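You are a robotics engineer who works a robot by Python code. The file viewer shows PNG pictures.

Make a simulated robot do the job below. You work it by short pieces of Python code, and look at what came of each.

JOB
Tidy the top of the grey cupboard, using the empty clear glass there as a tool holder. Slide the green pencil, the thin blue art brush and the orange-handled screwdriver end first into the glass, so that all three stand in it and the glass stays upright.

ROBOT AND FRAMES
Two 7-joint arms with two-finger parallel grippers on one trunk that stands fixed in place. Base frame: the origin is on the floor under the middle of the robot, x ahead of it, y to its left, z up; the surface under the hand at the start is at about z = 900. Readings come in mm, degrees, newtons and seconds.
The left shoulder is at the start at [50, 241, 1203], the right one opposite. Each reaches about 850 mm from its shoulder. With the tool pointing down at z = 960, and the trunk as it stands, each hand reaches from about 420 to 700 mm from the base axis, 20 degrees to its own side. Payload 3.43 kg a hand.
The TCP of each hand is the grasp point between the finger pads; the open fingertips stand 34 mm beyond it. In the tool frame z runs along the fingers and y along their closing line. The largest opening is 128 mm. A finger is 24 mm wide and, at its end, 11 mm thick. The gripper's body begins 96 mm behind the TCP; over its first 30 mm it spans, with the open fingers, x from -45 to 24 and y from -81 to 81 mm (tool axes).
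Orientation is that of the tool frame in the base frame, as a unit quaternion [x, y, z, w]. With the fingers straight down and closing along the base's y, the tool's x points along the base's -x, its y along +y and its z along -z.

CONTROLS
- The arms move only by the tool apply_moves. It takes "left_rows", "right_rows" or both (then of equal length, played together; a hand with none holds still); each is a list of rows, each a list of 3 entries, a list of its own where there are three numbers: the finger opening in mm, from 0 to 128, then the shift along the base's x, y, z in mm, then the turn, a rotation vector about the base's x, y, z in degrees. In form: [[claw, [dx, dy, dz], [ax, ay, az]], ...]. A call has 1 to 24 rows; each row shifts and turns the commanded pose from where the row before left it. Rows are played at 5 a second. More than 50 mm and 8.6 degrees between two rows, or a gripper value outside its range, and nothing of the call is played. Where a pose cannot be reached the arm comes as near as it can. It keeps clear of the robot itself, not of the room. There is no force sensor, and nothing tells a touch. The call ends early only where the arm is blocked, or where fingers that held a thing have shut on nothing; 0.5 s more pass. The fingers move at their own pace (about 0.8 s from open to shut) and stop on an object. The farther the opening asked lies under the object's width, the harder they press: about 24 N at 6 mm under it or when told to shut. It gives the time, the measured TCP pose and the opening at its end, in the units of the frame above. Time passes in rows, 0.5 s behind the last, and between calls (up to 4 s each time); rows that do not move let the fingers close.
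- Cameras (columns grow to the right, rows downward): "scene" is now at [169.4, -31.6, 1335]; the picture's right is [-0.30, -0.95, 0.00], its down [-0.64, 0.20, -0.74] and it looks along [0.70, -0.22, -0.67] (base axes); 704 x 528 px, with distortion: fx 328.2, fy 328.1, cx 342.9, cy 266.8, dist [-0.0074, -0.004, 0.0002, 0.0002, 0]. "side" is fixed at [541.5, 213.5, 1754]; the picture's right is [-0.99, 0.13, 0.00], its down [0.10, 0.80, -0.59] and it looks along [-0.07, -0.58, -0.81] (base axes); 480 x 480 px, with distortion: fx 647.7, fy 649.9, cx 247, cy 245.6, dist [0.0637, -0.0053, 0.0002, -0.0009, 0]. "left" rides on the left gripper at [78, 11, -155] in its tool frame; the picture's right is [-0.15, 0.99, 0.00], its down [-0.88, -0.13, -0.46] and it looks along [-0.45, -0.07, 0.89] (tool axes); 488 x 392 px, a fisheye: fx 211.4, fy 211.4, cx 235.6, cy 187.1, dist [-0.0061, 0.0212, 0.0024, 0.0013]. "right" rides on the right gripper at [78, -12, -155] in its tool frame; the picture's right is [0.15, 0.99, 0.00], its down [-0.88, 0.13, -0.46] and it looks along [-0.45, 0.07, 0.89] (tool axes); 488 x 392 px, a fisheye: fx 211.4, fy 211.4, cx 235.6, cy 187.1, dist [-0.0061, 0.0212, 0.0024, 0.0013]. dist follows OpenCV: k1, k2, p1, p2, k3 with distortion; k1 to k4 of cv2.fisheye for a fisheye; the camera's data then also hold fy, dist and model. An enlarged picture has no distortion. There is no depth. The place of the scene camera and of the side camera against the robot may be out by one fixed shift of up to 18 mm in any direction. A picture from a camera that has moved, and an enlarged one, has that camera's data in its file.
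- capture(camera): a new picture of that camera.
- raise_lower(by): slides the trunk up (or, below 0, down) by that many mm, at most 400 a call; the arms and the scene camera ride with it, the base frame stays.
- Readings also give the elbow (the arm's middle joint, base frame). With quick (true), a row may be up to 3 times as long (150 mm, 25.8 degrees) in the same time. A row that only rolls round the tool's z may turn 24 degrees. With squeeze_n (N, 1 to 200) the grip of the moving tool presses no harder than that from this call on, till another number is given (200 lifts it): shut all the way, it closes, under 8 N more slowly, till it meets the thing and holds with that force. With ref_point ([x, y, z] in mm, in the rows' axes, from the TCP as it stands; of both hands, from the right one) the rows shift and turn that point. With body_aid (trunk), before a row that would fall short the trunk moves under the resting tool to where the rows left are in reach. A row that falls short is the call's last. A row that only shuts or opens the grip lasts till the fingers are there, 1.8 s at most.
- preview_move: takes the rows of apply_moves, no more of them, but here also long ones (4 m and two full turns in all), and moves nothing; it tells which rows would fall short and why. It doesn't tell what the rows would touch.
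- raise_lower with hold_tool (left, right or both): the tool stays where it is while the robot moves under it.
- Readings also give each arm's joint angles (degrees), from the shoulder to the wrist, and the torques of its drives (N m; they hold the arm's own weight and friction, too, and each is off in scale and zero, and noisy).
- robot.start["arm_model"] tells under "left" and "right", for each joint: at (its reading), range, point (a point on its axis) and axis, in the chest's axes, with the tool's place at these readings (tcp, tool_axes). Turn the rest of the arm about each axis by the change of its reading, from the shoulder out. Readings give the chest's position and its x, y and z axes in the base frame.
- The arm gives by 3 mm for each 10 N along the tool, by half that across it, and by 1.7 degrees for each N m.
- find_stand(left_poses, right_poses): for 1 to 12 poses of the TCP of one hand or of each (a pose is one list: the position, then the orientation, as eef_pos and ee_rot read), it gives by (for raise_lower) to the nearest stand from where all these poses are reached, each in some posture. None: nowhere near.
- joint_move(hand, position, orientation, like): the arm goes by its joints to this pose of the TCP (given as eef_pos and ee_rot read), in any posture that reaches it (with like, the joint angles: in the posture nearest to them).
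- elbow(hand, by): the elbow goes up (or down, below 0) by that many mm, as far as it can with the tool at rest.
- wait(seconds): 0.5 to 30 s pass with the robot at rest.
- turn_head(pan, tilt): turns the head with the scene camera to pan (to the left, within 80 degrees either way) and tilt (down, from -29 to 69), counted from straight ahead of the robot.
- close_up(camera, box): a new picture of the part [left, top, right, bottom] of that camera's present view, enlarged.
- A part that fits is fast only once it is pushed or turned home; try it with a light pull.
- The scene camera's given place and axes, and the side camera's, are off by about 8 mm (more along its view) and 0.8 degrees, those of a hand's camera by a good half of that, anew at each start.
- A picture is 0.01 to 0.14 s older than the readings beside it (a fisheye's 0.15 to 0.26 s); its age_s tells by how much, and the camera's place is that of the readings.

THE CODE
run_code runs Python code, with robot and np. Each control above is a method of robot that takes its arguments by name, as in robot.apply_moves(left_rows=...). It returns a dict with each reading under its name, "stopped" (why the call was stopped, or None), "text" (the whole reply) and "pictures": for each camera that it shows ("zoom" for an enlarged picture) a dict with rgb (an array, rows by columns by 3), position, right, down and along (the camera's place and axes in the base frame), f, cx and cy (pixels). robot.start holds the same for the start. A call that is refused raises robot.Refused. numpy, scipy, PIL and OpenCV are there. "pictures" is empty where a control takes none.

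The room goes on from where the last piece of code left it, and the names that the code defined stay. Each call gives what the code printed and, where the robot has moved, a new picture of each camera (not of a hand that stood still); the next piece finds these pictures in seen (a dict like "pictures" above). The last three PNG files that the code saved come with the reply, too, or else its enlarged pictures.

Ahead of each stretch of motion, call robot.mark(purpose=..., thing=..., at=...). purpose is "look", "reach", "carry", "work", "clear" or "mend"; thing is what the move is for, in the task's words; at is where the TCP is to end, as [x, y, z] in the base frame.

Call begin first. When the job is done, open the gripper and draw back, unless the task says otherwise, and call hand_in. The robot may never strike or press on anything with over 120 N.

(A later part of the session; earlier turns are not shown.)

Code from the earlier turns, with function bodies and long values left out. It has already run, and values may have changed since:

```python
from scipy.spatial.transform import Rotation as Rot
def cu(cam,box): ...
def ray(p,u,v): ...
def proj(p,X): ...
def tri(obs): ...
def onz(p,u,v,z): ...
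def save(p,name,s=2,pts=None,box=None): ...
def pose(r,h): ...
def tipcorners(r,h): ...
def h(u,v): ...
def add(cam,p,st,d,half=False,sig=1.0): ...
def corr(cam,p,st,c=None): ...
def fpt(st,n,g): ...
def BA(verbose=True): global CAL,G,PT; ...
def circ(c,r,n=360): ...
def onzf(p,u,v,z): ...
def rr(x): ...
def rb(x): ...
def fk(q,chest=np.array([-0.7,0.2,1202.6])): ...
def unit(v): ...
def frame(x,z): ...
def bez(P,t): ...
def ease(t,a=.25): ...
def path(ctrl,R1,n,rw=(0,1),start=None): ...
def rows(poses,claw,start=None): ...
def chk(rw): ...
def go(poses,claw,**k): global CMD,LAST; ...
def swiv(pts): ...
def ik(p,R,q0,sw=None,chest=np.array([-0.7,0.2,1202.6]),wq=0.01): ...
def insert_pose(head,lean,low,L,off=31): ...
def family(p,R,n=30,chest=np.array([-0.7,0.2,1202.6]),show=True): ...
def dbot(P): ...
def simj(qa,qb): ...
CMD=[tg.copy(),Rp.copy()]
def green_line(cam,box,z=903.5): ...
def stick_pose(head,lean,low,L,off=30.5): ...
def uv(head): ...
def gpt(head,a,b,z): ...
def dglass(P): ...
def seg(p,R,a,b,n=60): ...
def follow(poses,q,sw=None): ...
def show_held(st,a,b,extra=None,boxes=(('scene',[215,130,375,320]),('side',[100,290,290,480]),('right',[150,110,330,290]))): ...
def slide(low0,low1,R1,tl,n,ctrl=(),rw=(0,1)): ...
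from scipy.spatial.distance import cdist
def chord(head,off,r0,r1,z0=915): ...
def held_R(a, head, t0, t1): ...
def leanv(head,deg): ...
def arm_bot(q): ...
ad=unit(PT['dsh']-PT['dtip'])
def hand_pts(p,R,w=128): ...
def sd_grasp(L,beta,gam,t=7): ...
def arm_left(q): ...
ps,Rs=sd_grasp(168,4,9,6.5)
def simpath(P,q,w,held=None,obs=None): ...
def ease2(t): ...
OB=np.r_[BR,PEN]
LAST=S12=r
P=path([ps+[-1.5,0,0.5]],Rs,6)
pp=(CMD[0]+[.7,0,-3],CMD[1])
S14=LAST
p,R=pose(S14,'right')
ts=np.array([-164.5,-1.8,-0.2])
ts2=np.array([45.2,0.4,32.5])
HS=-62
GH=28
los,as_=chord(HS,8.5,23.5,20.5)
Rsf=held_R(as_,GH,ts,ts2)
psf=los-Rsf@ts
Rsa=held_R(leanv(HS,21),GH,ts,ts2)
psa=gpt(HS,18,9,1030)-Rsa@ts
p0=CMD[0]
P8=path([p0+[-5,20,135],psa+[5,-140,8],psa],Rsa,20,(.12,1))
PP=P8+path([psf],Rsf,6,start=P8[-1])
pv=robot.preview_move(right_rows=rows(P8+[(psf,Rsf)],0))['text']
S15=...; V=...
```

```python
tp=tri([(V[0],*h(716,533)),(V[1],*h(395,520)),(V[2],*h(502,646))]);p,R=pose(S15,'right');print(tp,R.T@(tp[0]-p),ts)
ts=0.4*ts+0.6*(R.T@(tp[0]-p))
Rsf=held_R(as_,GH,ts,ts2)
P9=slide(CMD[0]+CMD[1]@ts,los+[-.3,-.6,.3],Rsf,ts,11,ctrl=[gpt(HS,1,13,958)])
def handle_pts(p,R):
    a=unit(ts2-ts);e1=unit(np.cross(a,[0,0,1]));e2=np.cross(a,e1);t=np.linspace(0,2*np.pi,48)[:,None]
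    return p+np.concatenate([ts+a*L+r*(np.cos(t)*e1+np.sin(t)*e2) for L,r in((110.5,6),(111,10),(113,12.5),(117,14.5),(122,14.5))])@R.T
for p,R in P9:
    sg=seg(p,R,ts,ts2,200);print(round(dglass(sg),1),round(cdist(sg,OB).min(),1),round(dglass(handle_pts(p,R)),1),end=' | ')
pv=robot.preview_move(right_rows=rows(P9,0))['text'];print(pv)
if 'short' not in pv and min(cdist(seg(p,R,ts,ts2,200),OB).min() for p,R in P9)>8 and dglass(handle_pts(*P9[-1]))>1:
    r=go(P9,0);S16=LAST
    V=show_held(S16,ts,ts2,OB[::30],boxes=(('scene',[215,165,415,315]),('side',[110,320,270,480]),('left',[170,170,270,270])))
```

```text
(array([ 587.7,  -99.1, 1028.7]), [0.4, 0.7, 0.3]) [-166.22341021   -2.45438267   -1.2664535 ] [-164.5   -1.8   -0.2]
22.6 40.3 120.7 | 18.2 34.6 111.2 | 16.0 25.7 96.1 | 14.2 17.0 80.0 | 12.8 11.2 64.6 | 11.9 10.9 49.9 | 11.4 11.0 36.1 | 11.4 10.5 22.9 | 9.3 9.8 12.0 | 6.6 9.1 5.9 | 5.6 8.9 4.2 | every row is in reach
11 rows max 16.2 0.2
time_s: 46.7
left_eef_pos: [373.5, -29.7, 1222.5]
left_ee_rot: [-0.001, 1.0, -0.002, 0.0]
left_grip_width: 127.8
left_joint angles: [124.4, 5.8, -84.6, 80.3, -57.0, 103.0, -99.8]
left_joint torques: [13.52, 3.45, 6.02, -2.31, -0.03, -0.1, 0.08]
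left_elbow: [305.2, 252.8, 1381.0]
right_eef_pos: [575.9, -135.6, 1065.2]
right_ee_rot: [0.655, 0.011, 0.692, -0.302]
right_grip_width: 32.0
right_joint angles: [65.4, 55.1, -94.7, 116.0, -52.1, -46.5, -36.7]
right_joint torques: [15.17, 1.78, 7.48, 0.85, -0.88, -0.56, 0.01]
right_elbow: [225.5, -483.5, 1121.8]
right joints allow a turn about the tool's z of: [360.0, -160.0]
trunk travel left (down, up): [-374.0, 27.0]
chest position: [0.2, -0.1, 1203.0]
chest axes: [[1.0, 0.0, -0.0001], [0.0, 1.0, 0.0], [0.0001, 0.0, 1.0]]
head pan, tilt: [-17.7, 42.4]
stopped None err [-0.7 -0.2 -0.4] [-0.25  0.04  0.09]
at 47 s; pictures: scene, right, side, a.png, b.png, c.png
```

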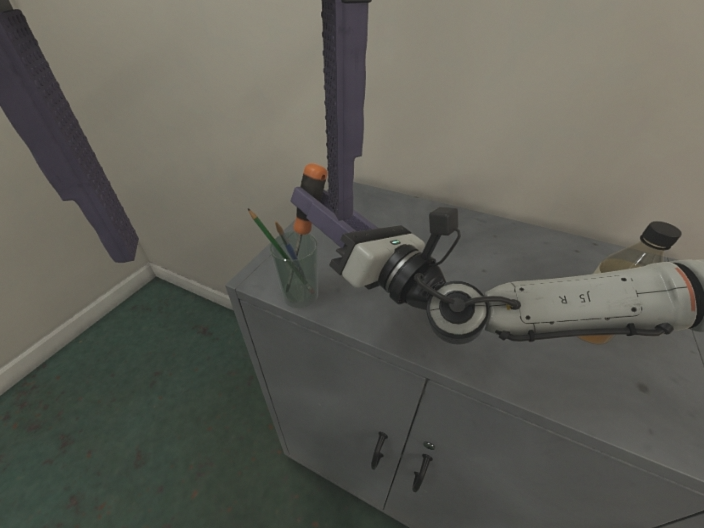

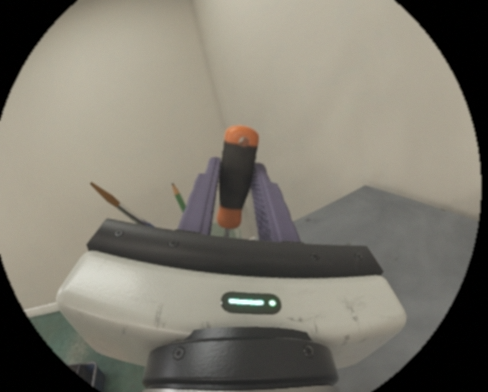

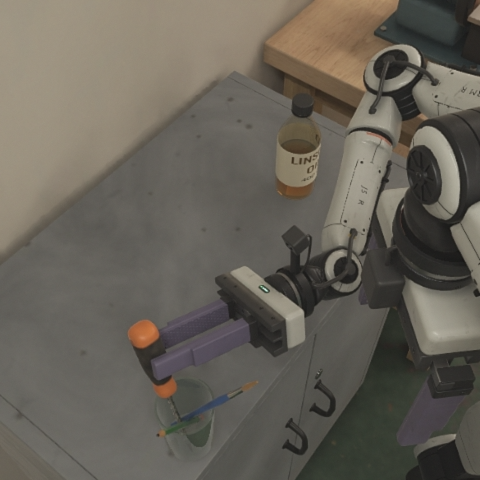

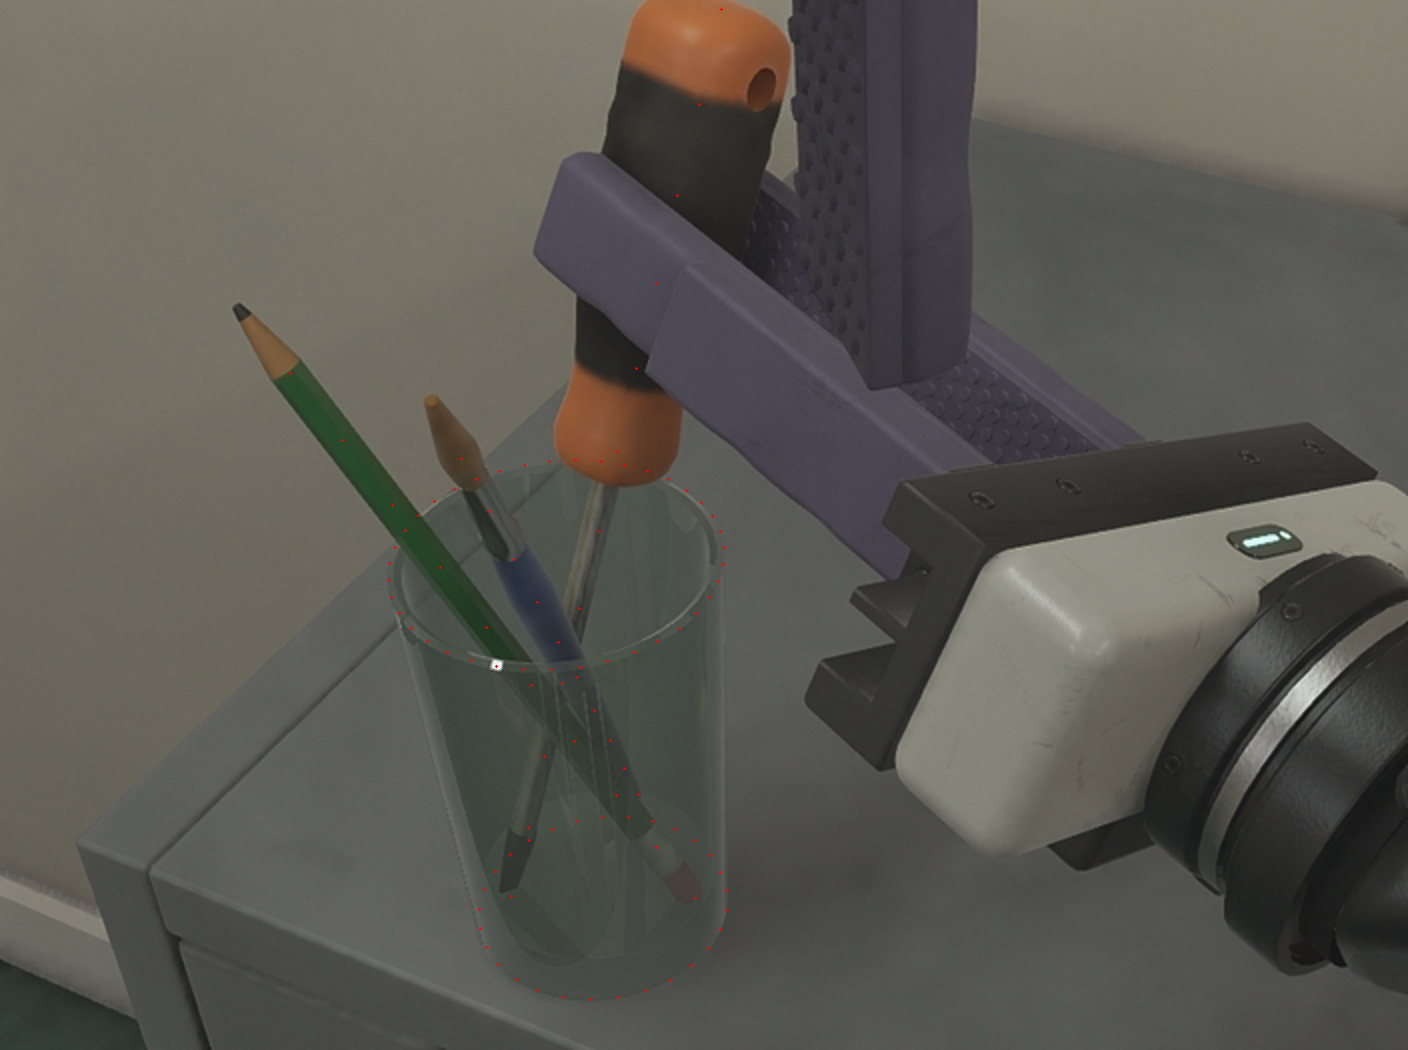

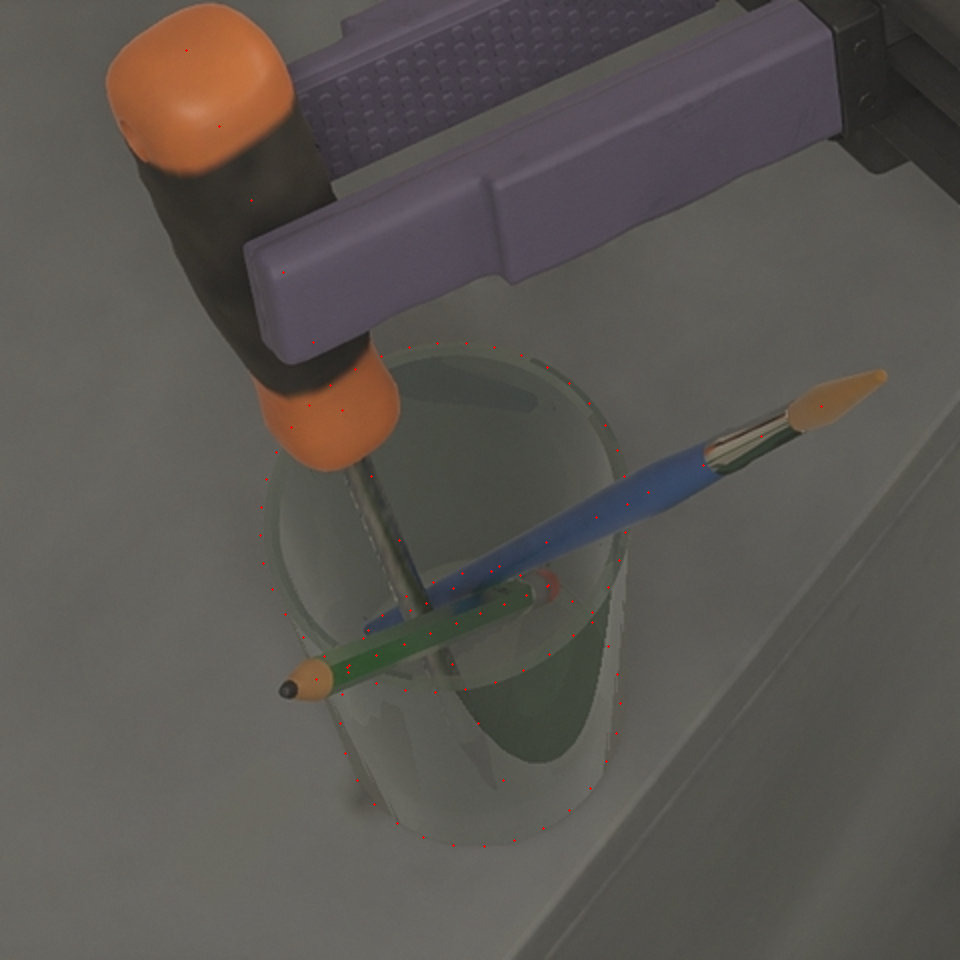

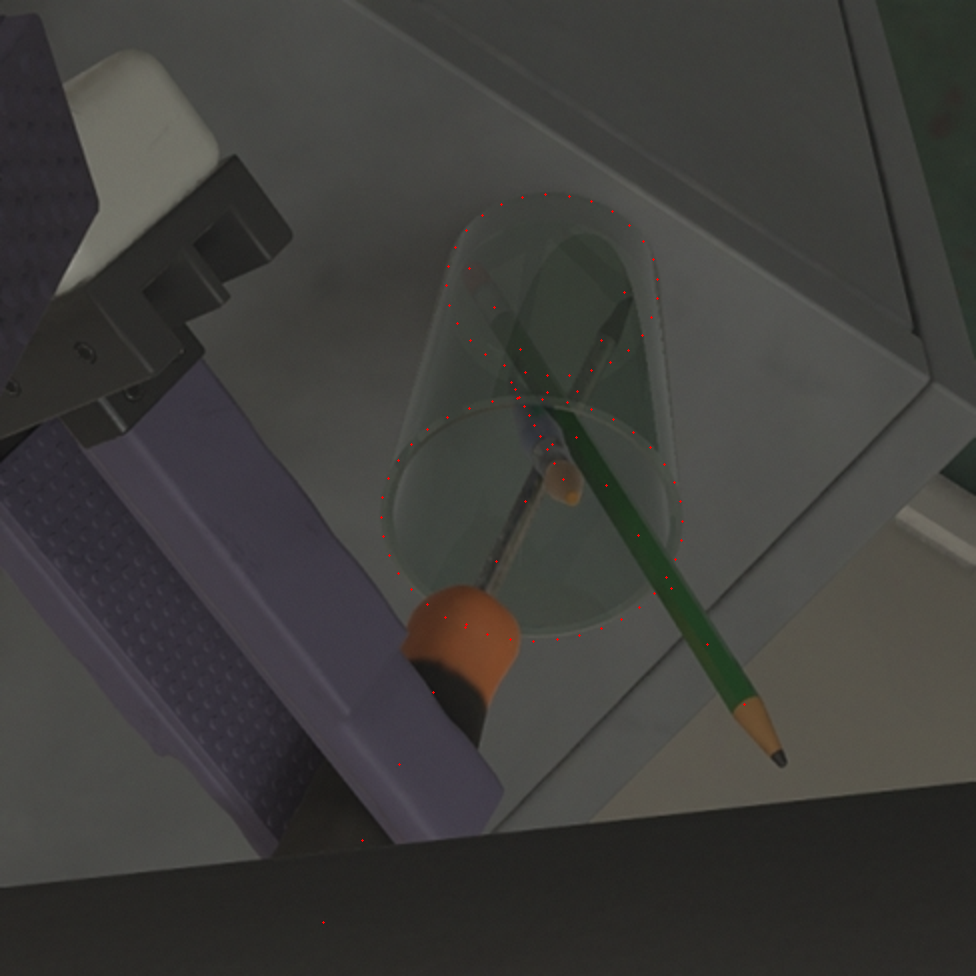

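```python
print(tri([(V[0],*h(507,891)),(V[2],*h(631,296))]))
pp=(CMD[0]+[0.3,-0.5,-2],CMD[1])
robot.mark(purpose='clear',thing='orange-handled screwdriver',at=pp[0].round(1).tolist())
r=go([pp]*5,[0,35.5,39,43,48]);S17=LAST
V=show_held(S17,ts,ts2,OB[::30],boxes=(('scene',[215,165,415,315]),('side',[110,310,280,480]),('right',[160,100,320,260])))
```

```text
(array([568.8, -66.1, 915. ]), [0.5, 0.5])
5 rows max 2.1 0.0
time_s: 48.0
left_eef_pos: [373.4, -29.7, 1222.5]
left_ee_rot: [-0.001, 1.0, -0.002, 0.0]
left_grip_width: 127.8
left_joint angles: [124.4, 5.8, -84.6, 80.3, -57.0, 103.0, -99.8]
left_joint torques: [13.73, 3.01, 6.18, -2.27, -0.01, -0.1, 0.07]
left_elbow: [305.2, 252.8, 1381.0]
right_eef_pos: [575.7, -134.6, 1062.5]
right_ee_rot: [0.655, 0.008, 0.692, -0.303]
right_grip_width: 47.5
right_joint angles: [65.0, 55.0, -94.6, 115.6, -52.7, -46.6, -36.1]
right_joint torques: [14.84, 1.64, 7.15, 1.05, -0.78, -0.51, -0.03]
right_elbow: [227.4, -486.9, 1117.6]
right joints allow a turn about the tool's z of: [360.0, -160.0]
trunk travel left (down, up): [-374.0, 27.0]
chest position: [0.1, -0.1, 1203.0]
chest axes: [[1.0, 0.0, 0.0], [0.0, 1.0, 0.0], [0.0, 0.0, 1.0]]
head pan, tilt: [-17.7, 42.4]
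stopped None err [-1.2  1.3 -1.1] [ 0.06  0.15 -0.06]
at 48 s; pictures: scene, right, side, a.png, b.png, c.png
```

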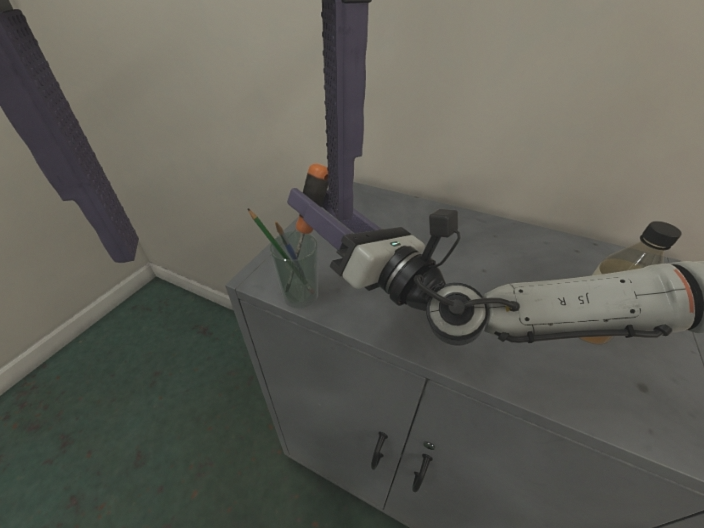

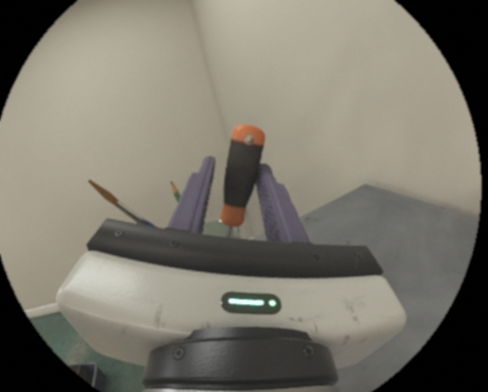

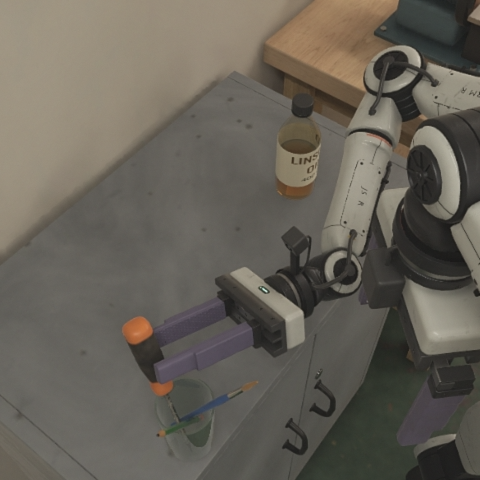

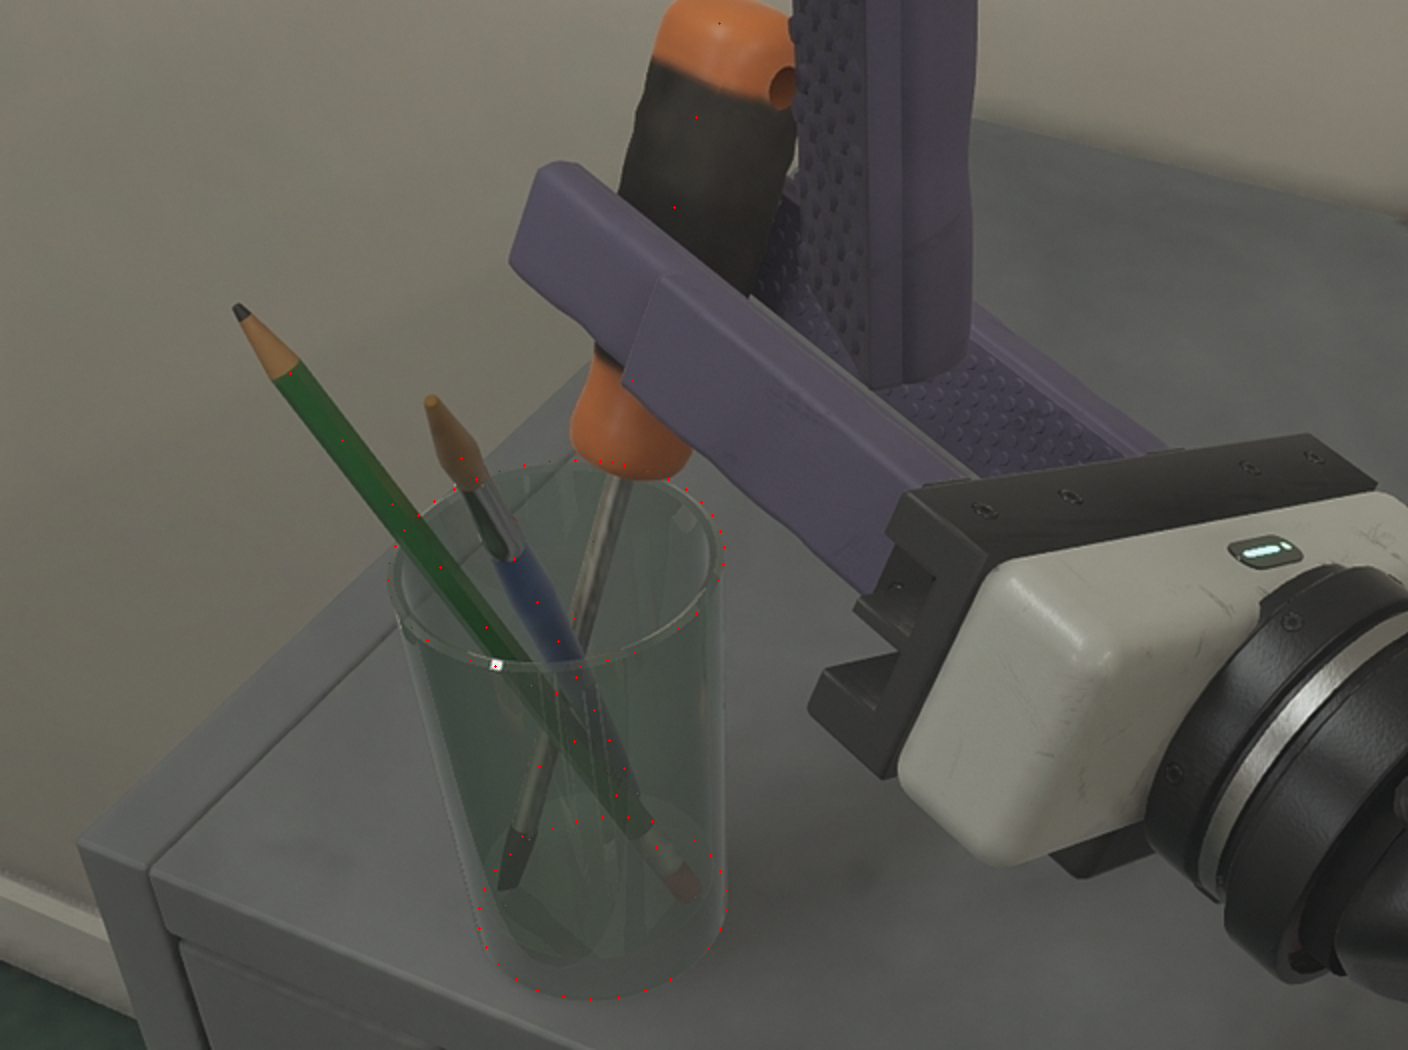

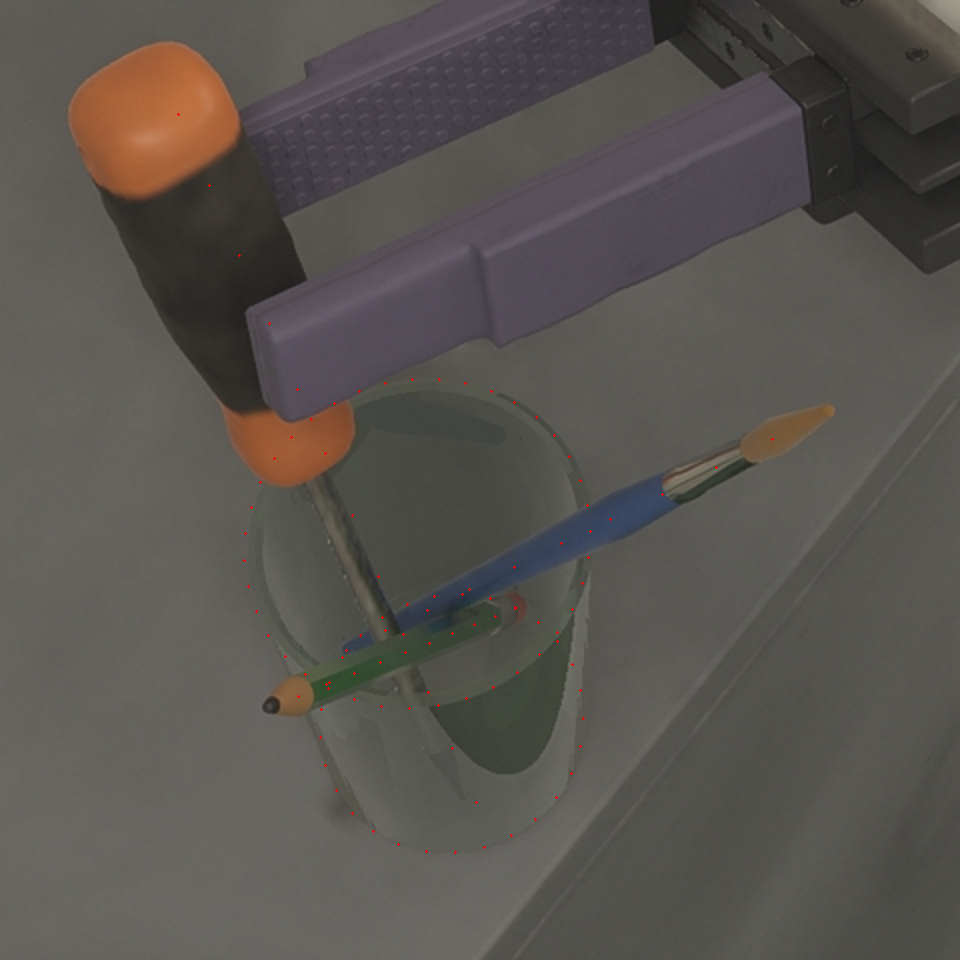

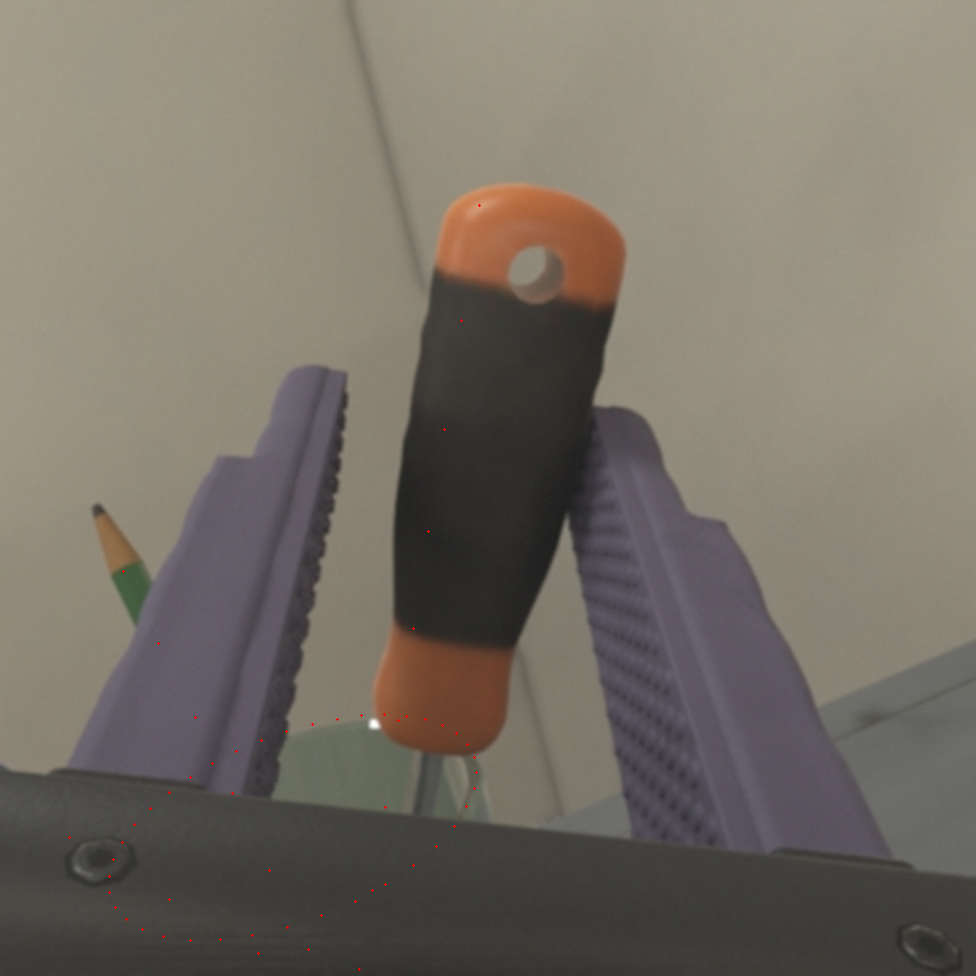

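```python
p,R=pose(S17,'right');H=hand_pts(p,R,78);print(cdist(H,OB).min(),dglass(H))
r=go([tuple(CMD)]*6,[52,56,60,65,70,76]);S18=LAST
V=show_held(S18,ts,ts2,OB[::30],boxes=(('scene',[215,160,425,317]),('side',[105,300,285,480]),('right',[160,100,320,260])))
```

```text
26.263148660500324 53.14830297800376
6 rows max 0.0 0.0
time_s: 50.0
left_eef_pos: [373.4, -29.7, 1222.5]
left_ee_rot: [-0.001, 1.0, -0.002, 0.0]
left_grip_width: 127.8
left_joint angles: [124.4, 5.8, -84.6, 80.3, -57.0, 103.0, -99.8]
left_joint torques: [13.59, 3.44, 5.88, -2.58, -0.01, -0.11, 0.05]
left_elbow: [305.2, 252.8, 1381.0]
right_eef_pos: [575.7, -134.5, 1062.4]
right_ee_rot: [0.655, 0.008, 0.692, -0.303]
right_grip_width: 75.7
right_joint angles: [65.0, 55.0, -94.6, 115.6, -52.7, -46.6, -36.1]
right_joint torques: [15.16, 1.8, 6.98, 0.95, -0.7, -0.52, -0.05]
right_elbow: [227.4, -486.9, 1117.6]
right joints allow a turn about the tool's z of: [360.0, -160.0]
trunk travel left (down, up): [-374.0, 27.0]
chest position: [0.1, -0.1, 1203.0]
chest axes: [[1.0, 0.0, 0.0], [0.0, 1.0, 0.0], [0.0, 0.0, 1.0]]
head pan, tilt: [-17.7, 42.4]
stopped None err [-1.2  1.4 -1.2] [ 0.06  0.15 -0.06]
at 50 s; pictures: scene, right, side, a.png, b.png, c.png
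```

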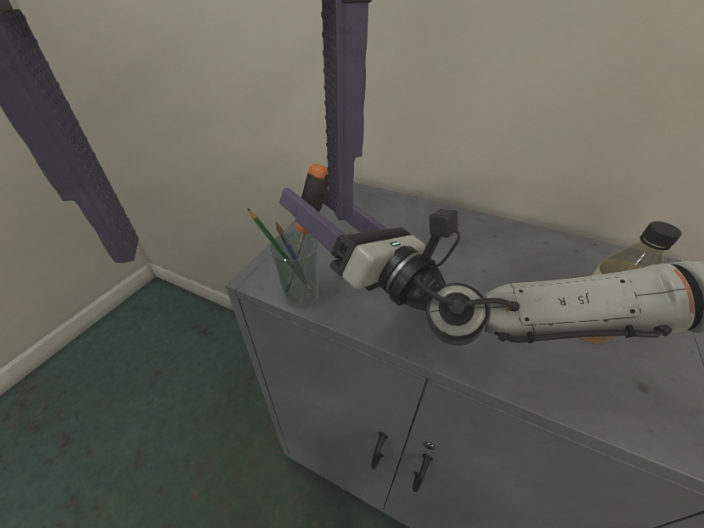

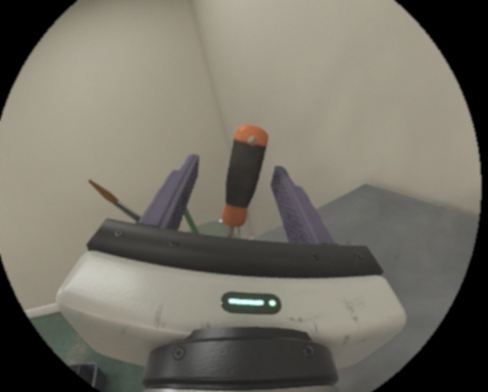

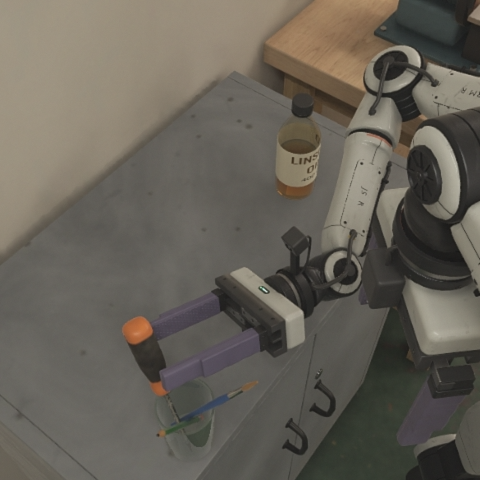

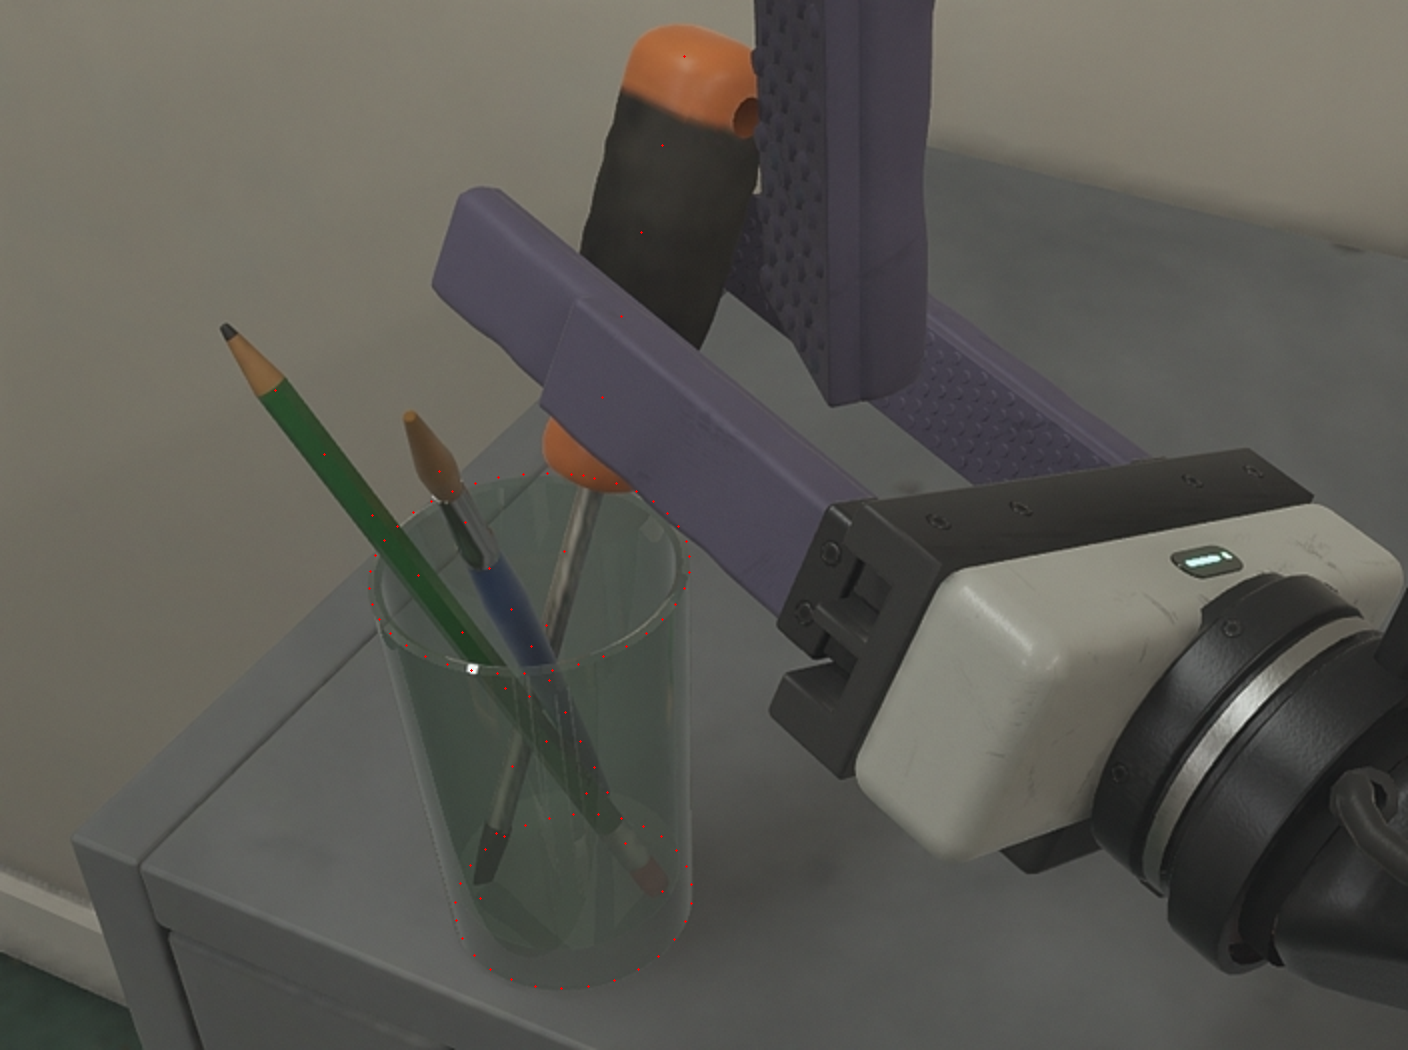

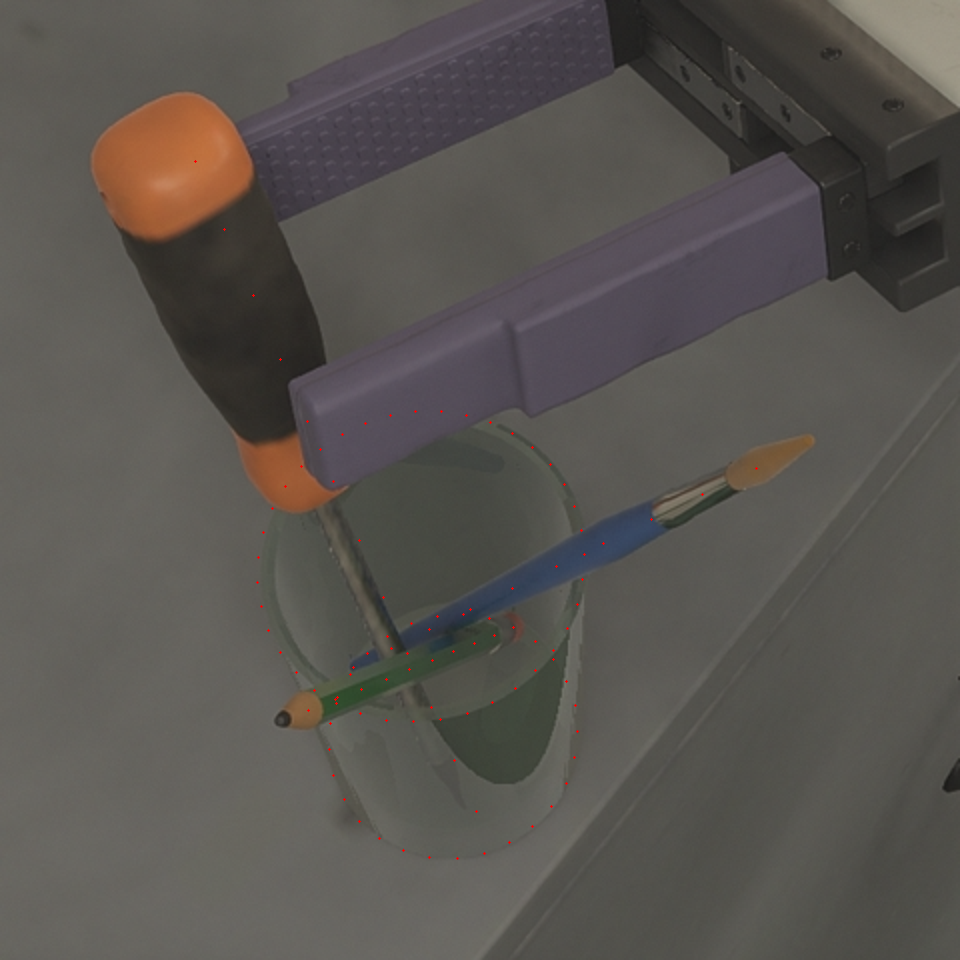

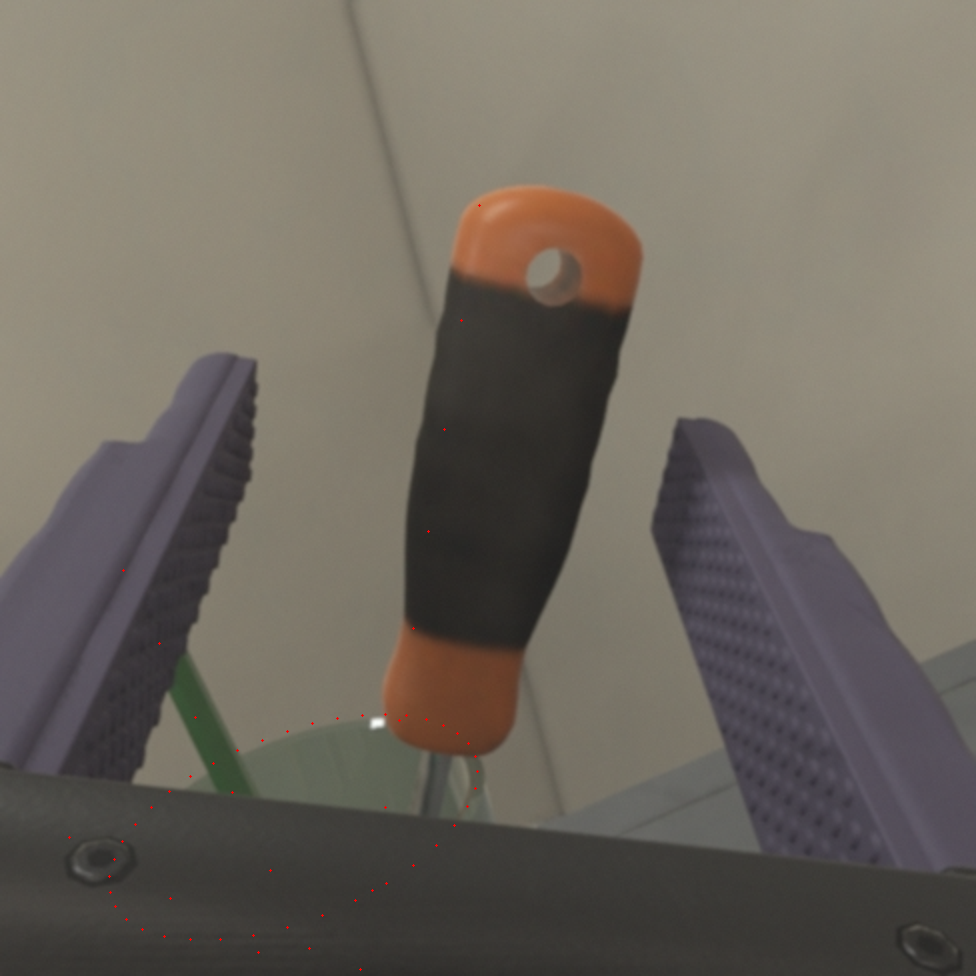

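```python
p,R=pose(S18,'right')
SD=seg(p,R,ts,ts2+[0,12,3],100)
p0,R0=CMD
Re=Rot.from_rotvec(uv(GH)[1]*18,degrees=True).as_matrix()@R0
pe=np.array([470,-222,1050.])
P10=path([p0-R0[:,2]*75,pe],Re,9,(.25,1));chk(rows(P10,76))
simpath(P10,np.array(S18['right_joint angles']),76,obs=OB)
print([round(cdist(hand_pts(p,R,76),SD).min()-16.5) for p,R in P10])
print(robot.preview_move(right_rows=rows(P10,76))['text'])
```

```text
9 rows max 21.0 3.3
[ 573. -138. 1063.] [ 65.  56. -95. 116. -53. -47. -36.] e0.0 sw92 armbot112 handbot204 glass53 sticks29 wall-310 low972 left103
[ 560. -144. 1061.] [ 64.  58. -95. 119. -55. -47. -36.] e0.0 sw93 armbot116 handbot195 glass51 sticks31 wall-315 low970 left103
[ 542. -155. 1058.] [ 63.  61. -96. 122. -56. -48. -36.] e0.0 sw94 armbot124 handbot183 glass52 sticks33 wall-320 low969 left102
[ 524. -167. 1056.] [ 64.  66. -97. 127. -53. -47. -38.] e0.0 sw96 armbot134 handbot174 glass53 sticks38 wall-324 low973 left100
[ 509. -179. 1054.] [ 65.  70. -98. 131. -49. -44. -40.] e0.0 sw97 armbot146 handbot166 glass56 sticks46 wall-326 low978 left100
[ 494. -193. 1052.] [ 66.  75. -98. 134. -45. -41. -43.] e0.0 sw99 armbot157 handbot150 glass65 sticks61 wall-327 low983 left104
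[ 481. -208. 1051.] [ 67.  81. -98. 137. -41. -38. -46.] e0.0 sw100 armbot166 handbot132 glass79 sticks79 wall-326 low988 left111
[ 473. -218. 1050.] [ 69.  84. -98. 139. -35. -34. -50.] e0.0 sw100 armbot172 handbot121 glass88 sticks91 wall-325 low993 left114
[ 470. -222. 1050.] [ 70.  85. -98. 139. -32. -33. -52.] e0.0 sw100 armbot174 handbot117 glass91 sticks96 wall-324 low995 left116
[12, 16, 29, 48, 62, 78, 93, 103, 106]
every row is in reach
at 50 s; pictures: scene, side
```

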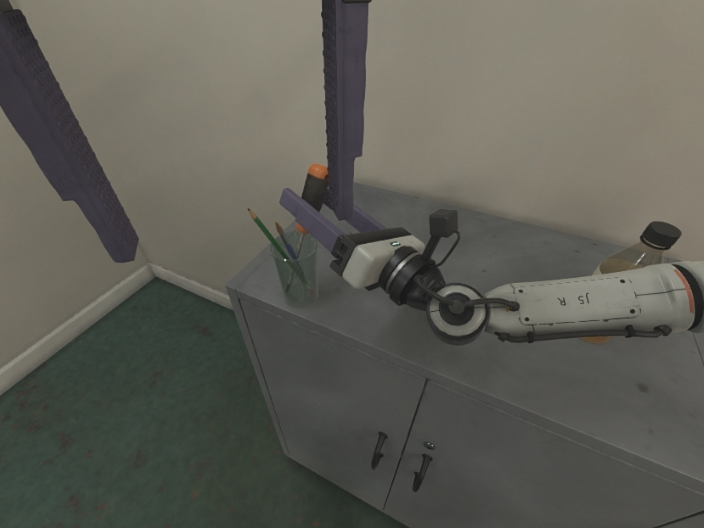

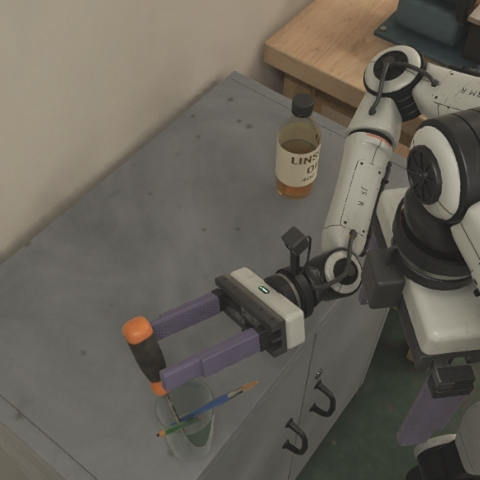

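```python
robot.mark(purpose='clear',thing='orange-handled screwdriver',at=pe.tolist())
r=go(P10,[76]*6+[88,100,100]);S19=LAST
V=show_held(S19,None,None,OB[::30],boxes=(('scene',[205,160,415,317]),('side',[105,300,285,480]),('left',[160,165,280,285])))
```

```text
9 rows max 21.0 3.3
time_s: 52.2
left_eef_pos: [373.5, -29.8, 1222.5]
left_ee_rot: [-0.001, 1.0, -0.002, 0.0]
left_grip_width: 127.8
left_joint angles: [124.4, 5.8, -84.6, 80.3, -57.0, 103.0, -99.8]
left_joint torques: [14.08, 2.41, 6.14, -2.33, 0.01, -0.07, 0.06]
left_elbow: [305.2, 252.8, 1381.0]
right_eef_pos: [469.9, -220.9, 1048.2]
right_ee_rot: [0.762, 0.02, 0.595, -0.253]
right_grip_width: 99.7
right_joint angles: [67.4, 85.5, -96.4, 139.4, -32.7, -33.0, -51.7]
right_joint torques: [7.97, 3.12, 5.86, 0.77, -0.69, -0.27, 0.0]
right_elbow: [91.9, -548.2, 1182.3]
right joints allow a turn about the tool's z of: [220.0, -120.0]
trunk travel left (down, up): [-374.0, 27.0]
chest position: [0.1, -0.1, 1203.0]
chest axes: [[1.0, 0.0, 0.0], [0.0, 1.0, 0.0], [0.0, 0.0, 1.0]]
head pan, tilt: [-17.7, 42.4]
stopped None err [-0.1  1.1 -1.8] [-0.02 -0.37  0.16]
at 52 s; pictures: scene, right, side, a.png, b.png, c.png
```

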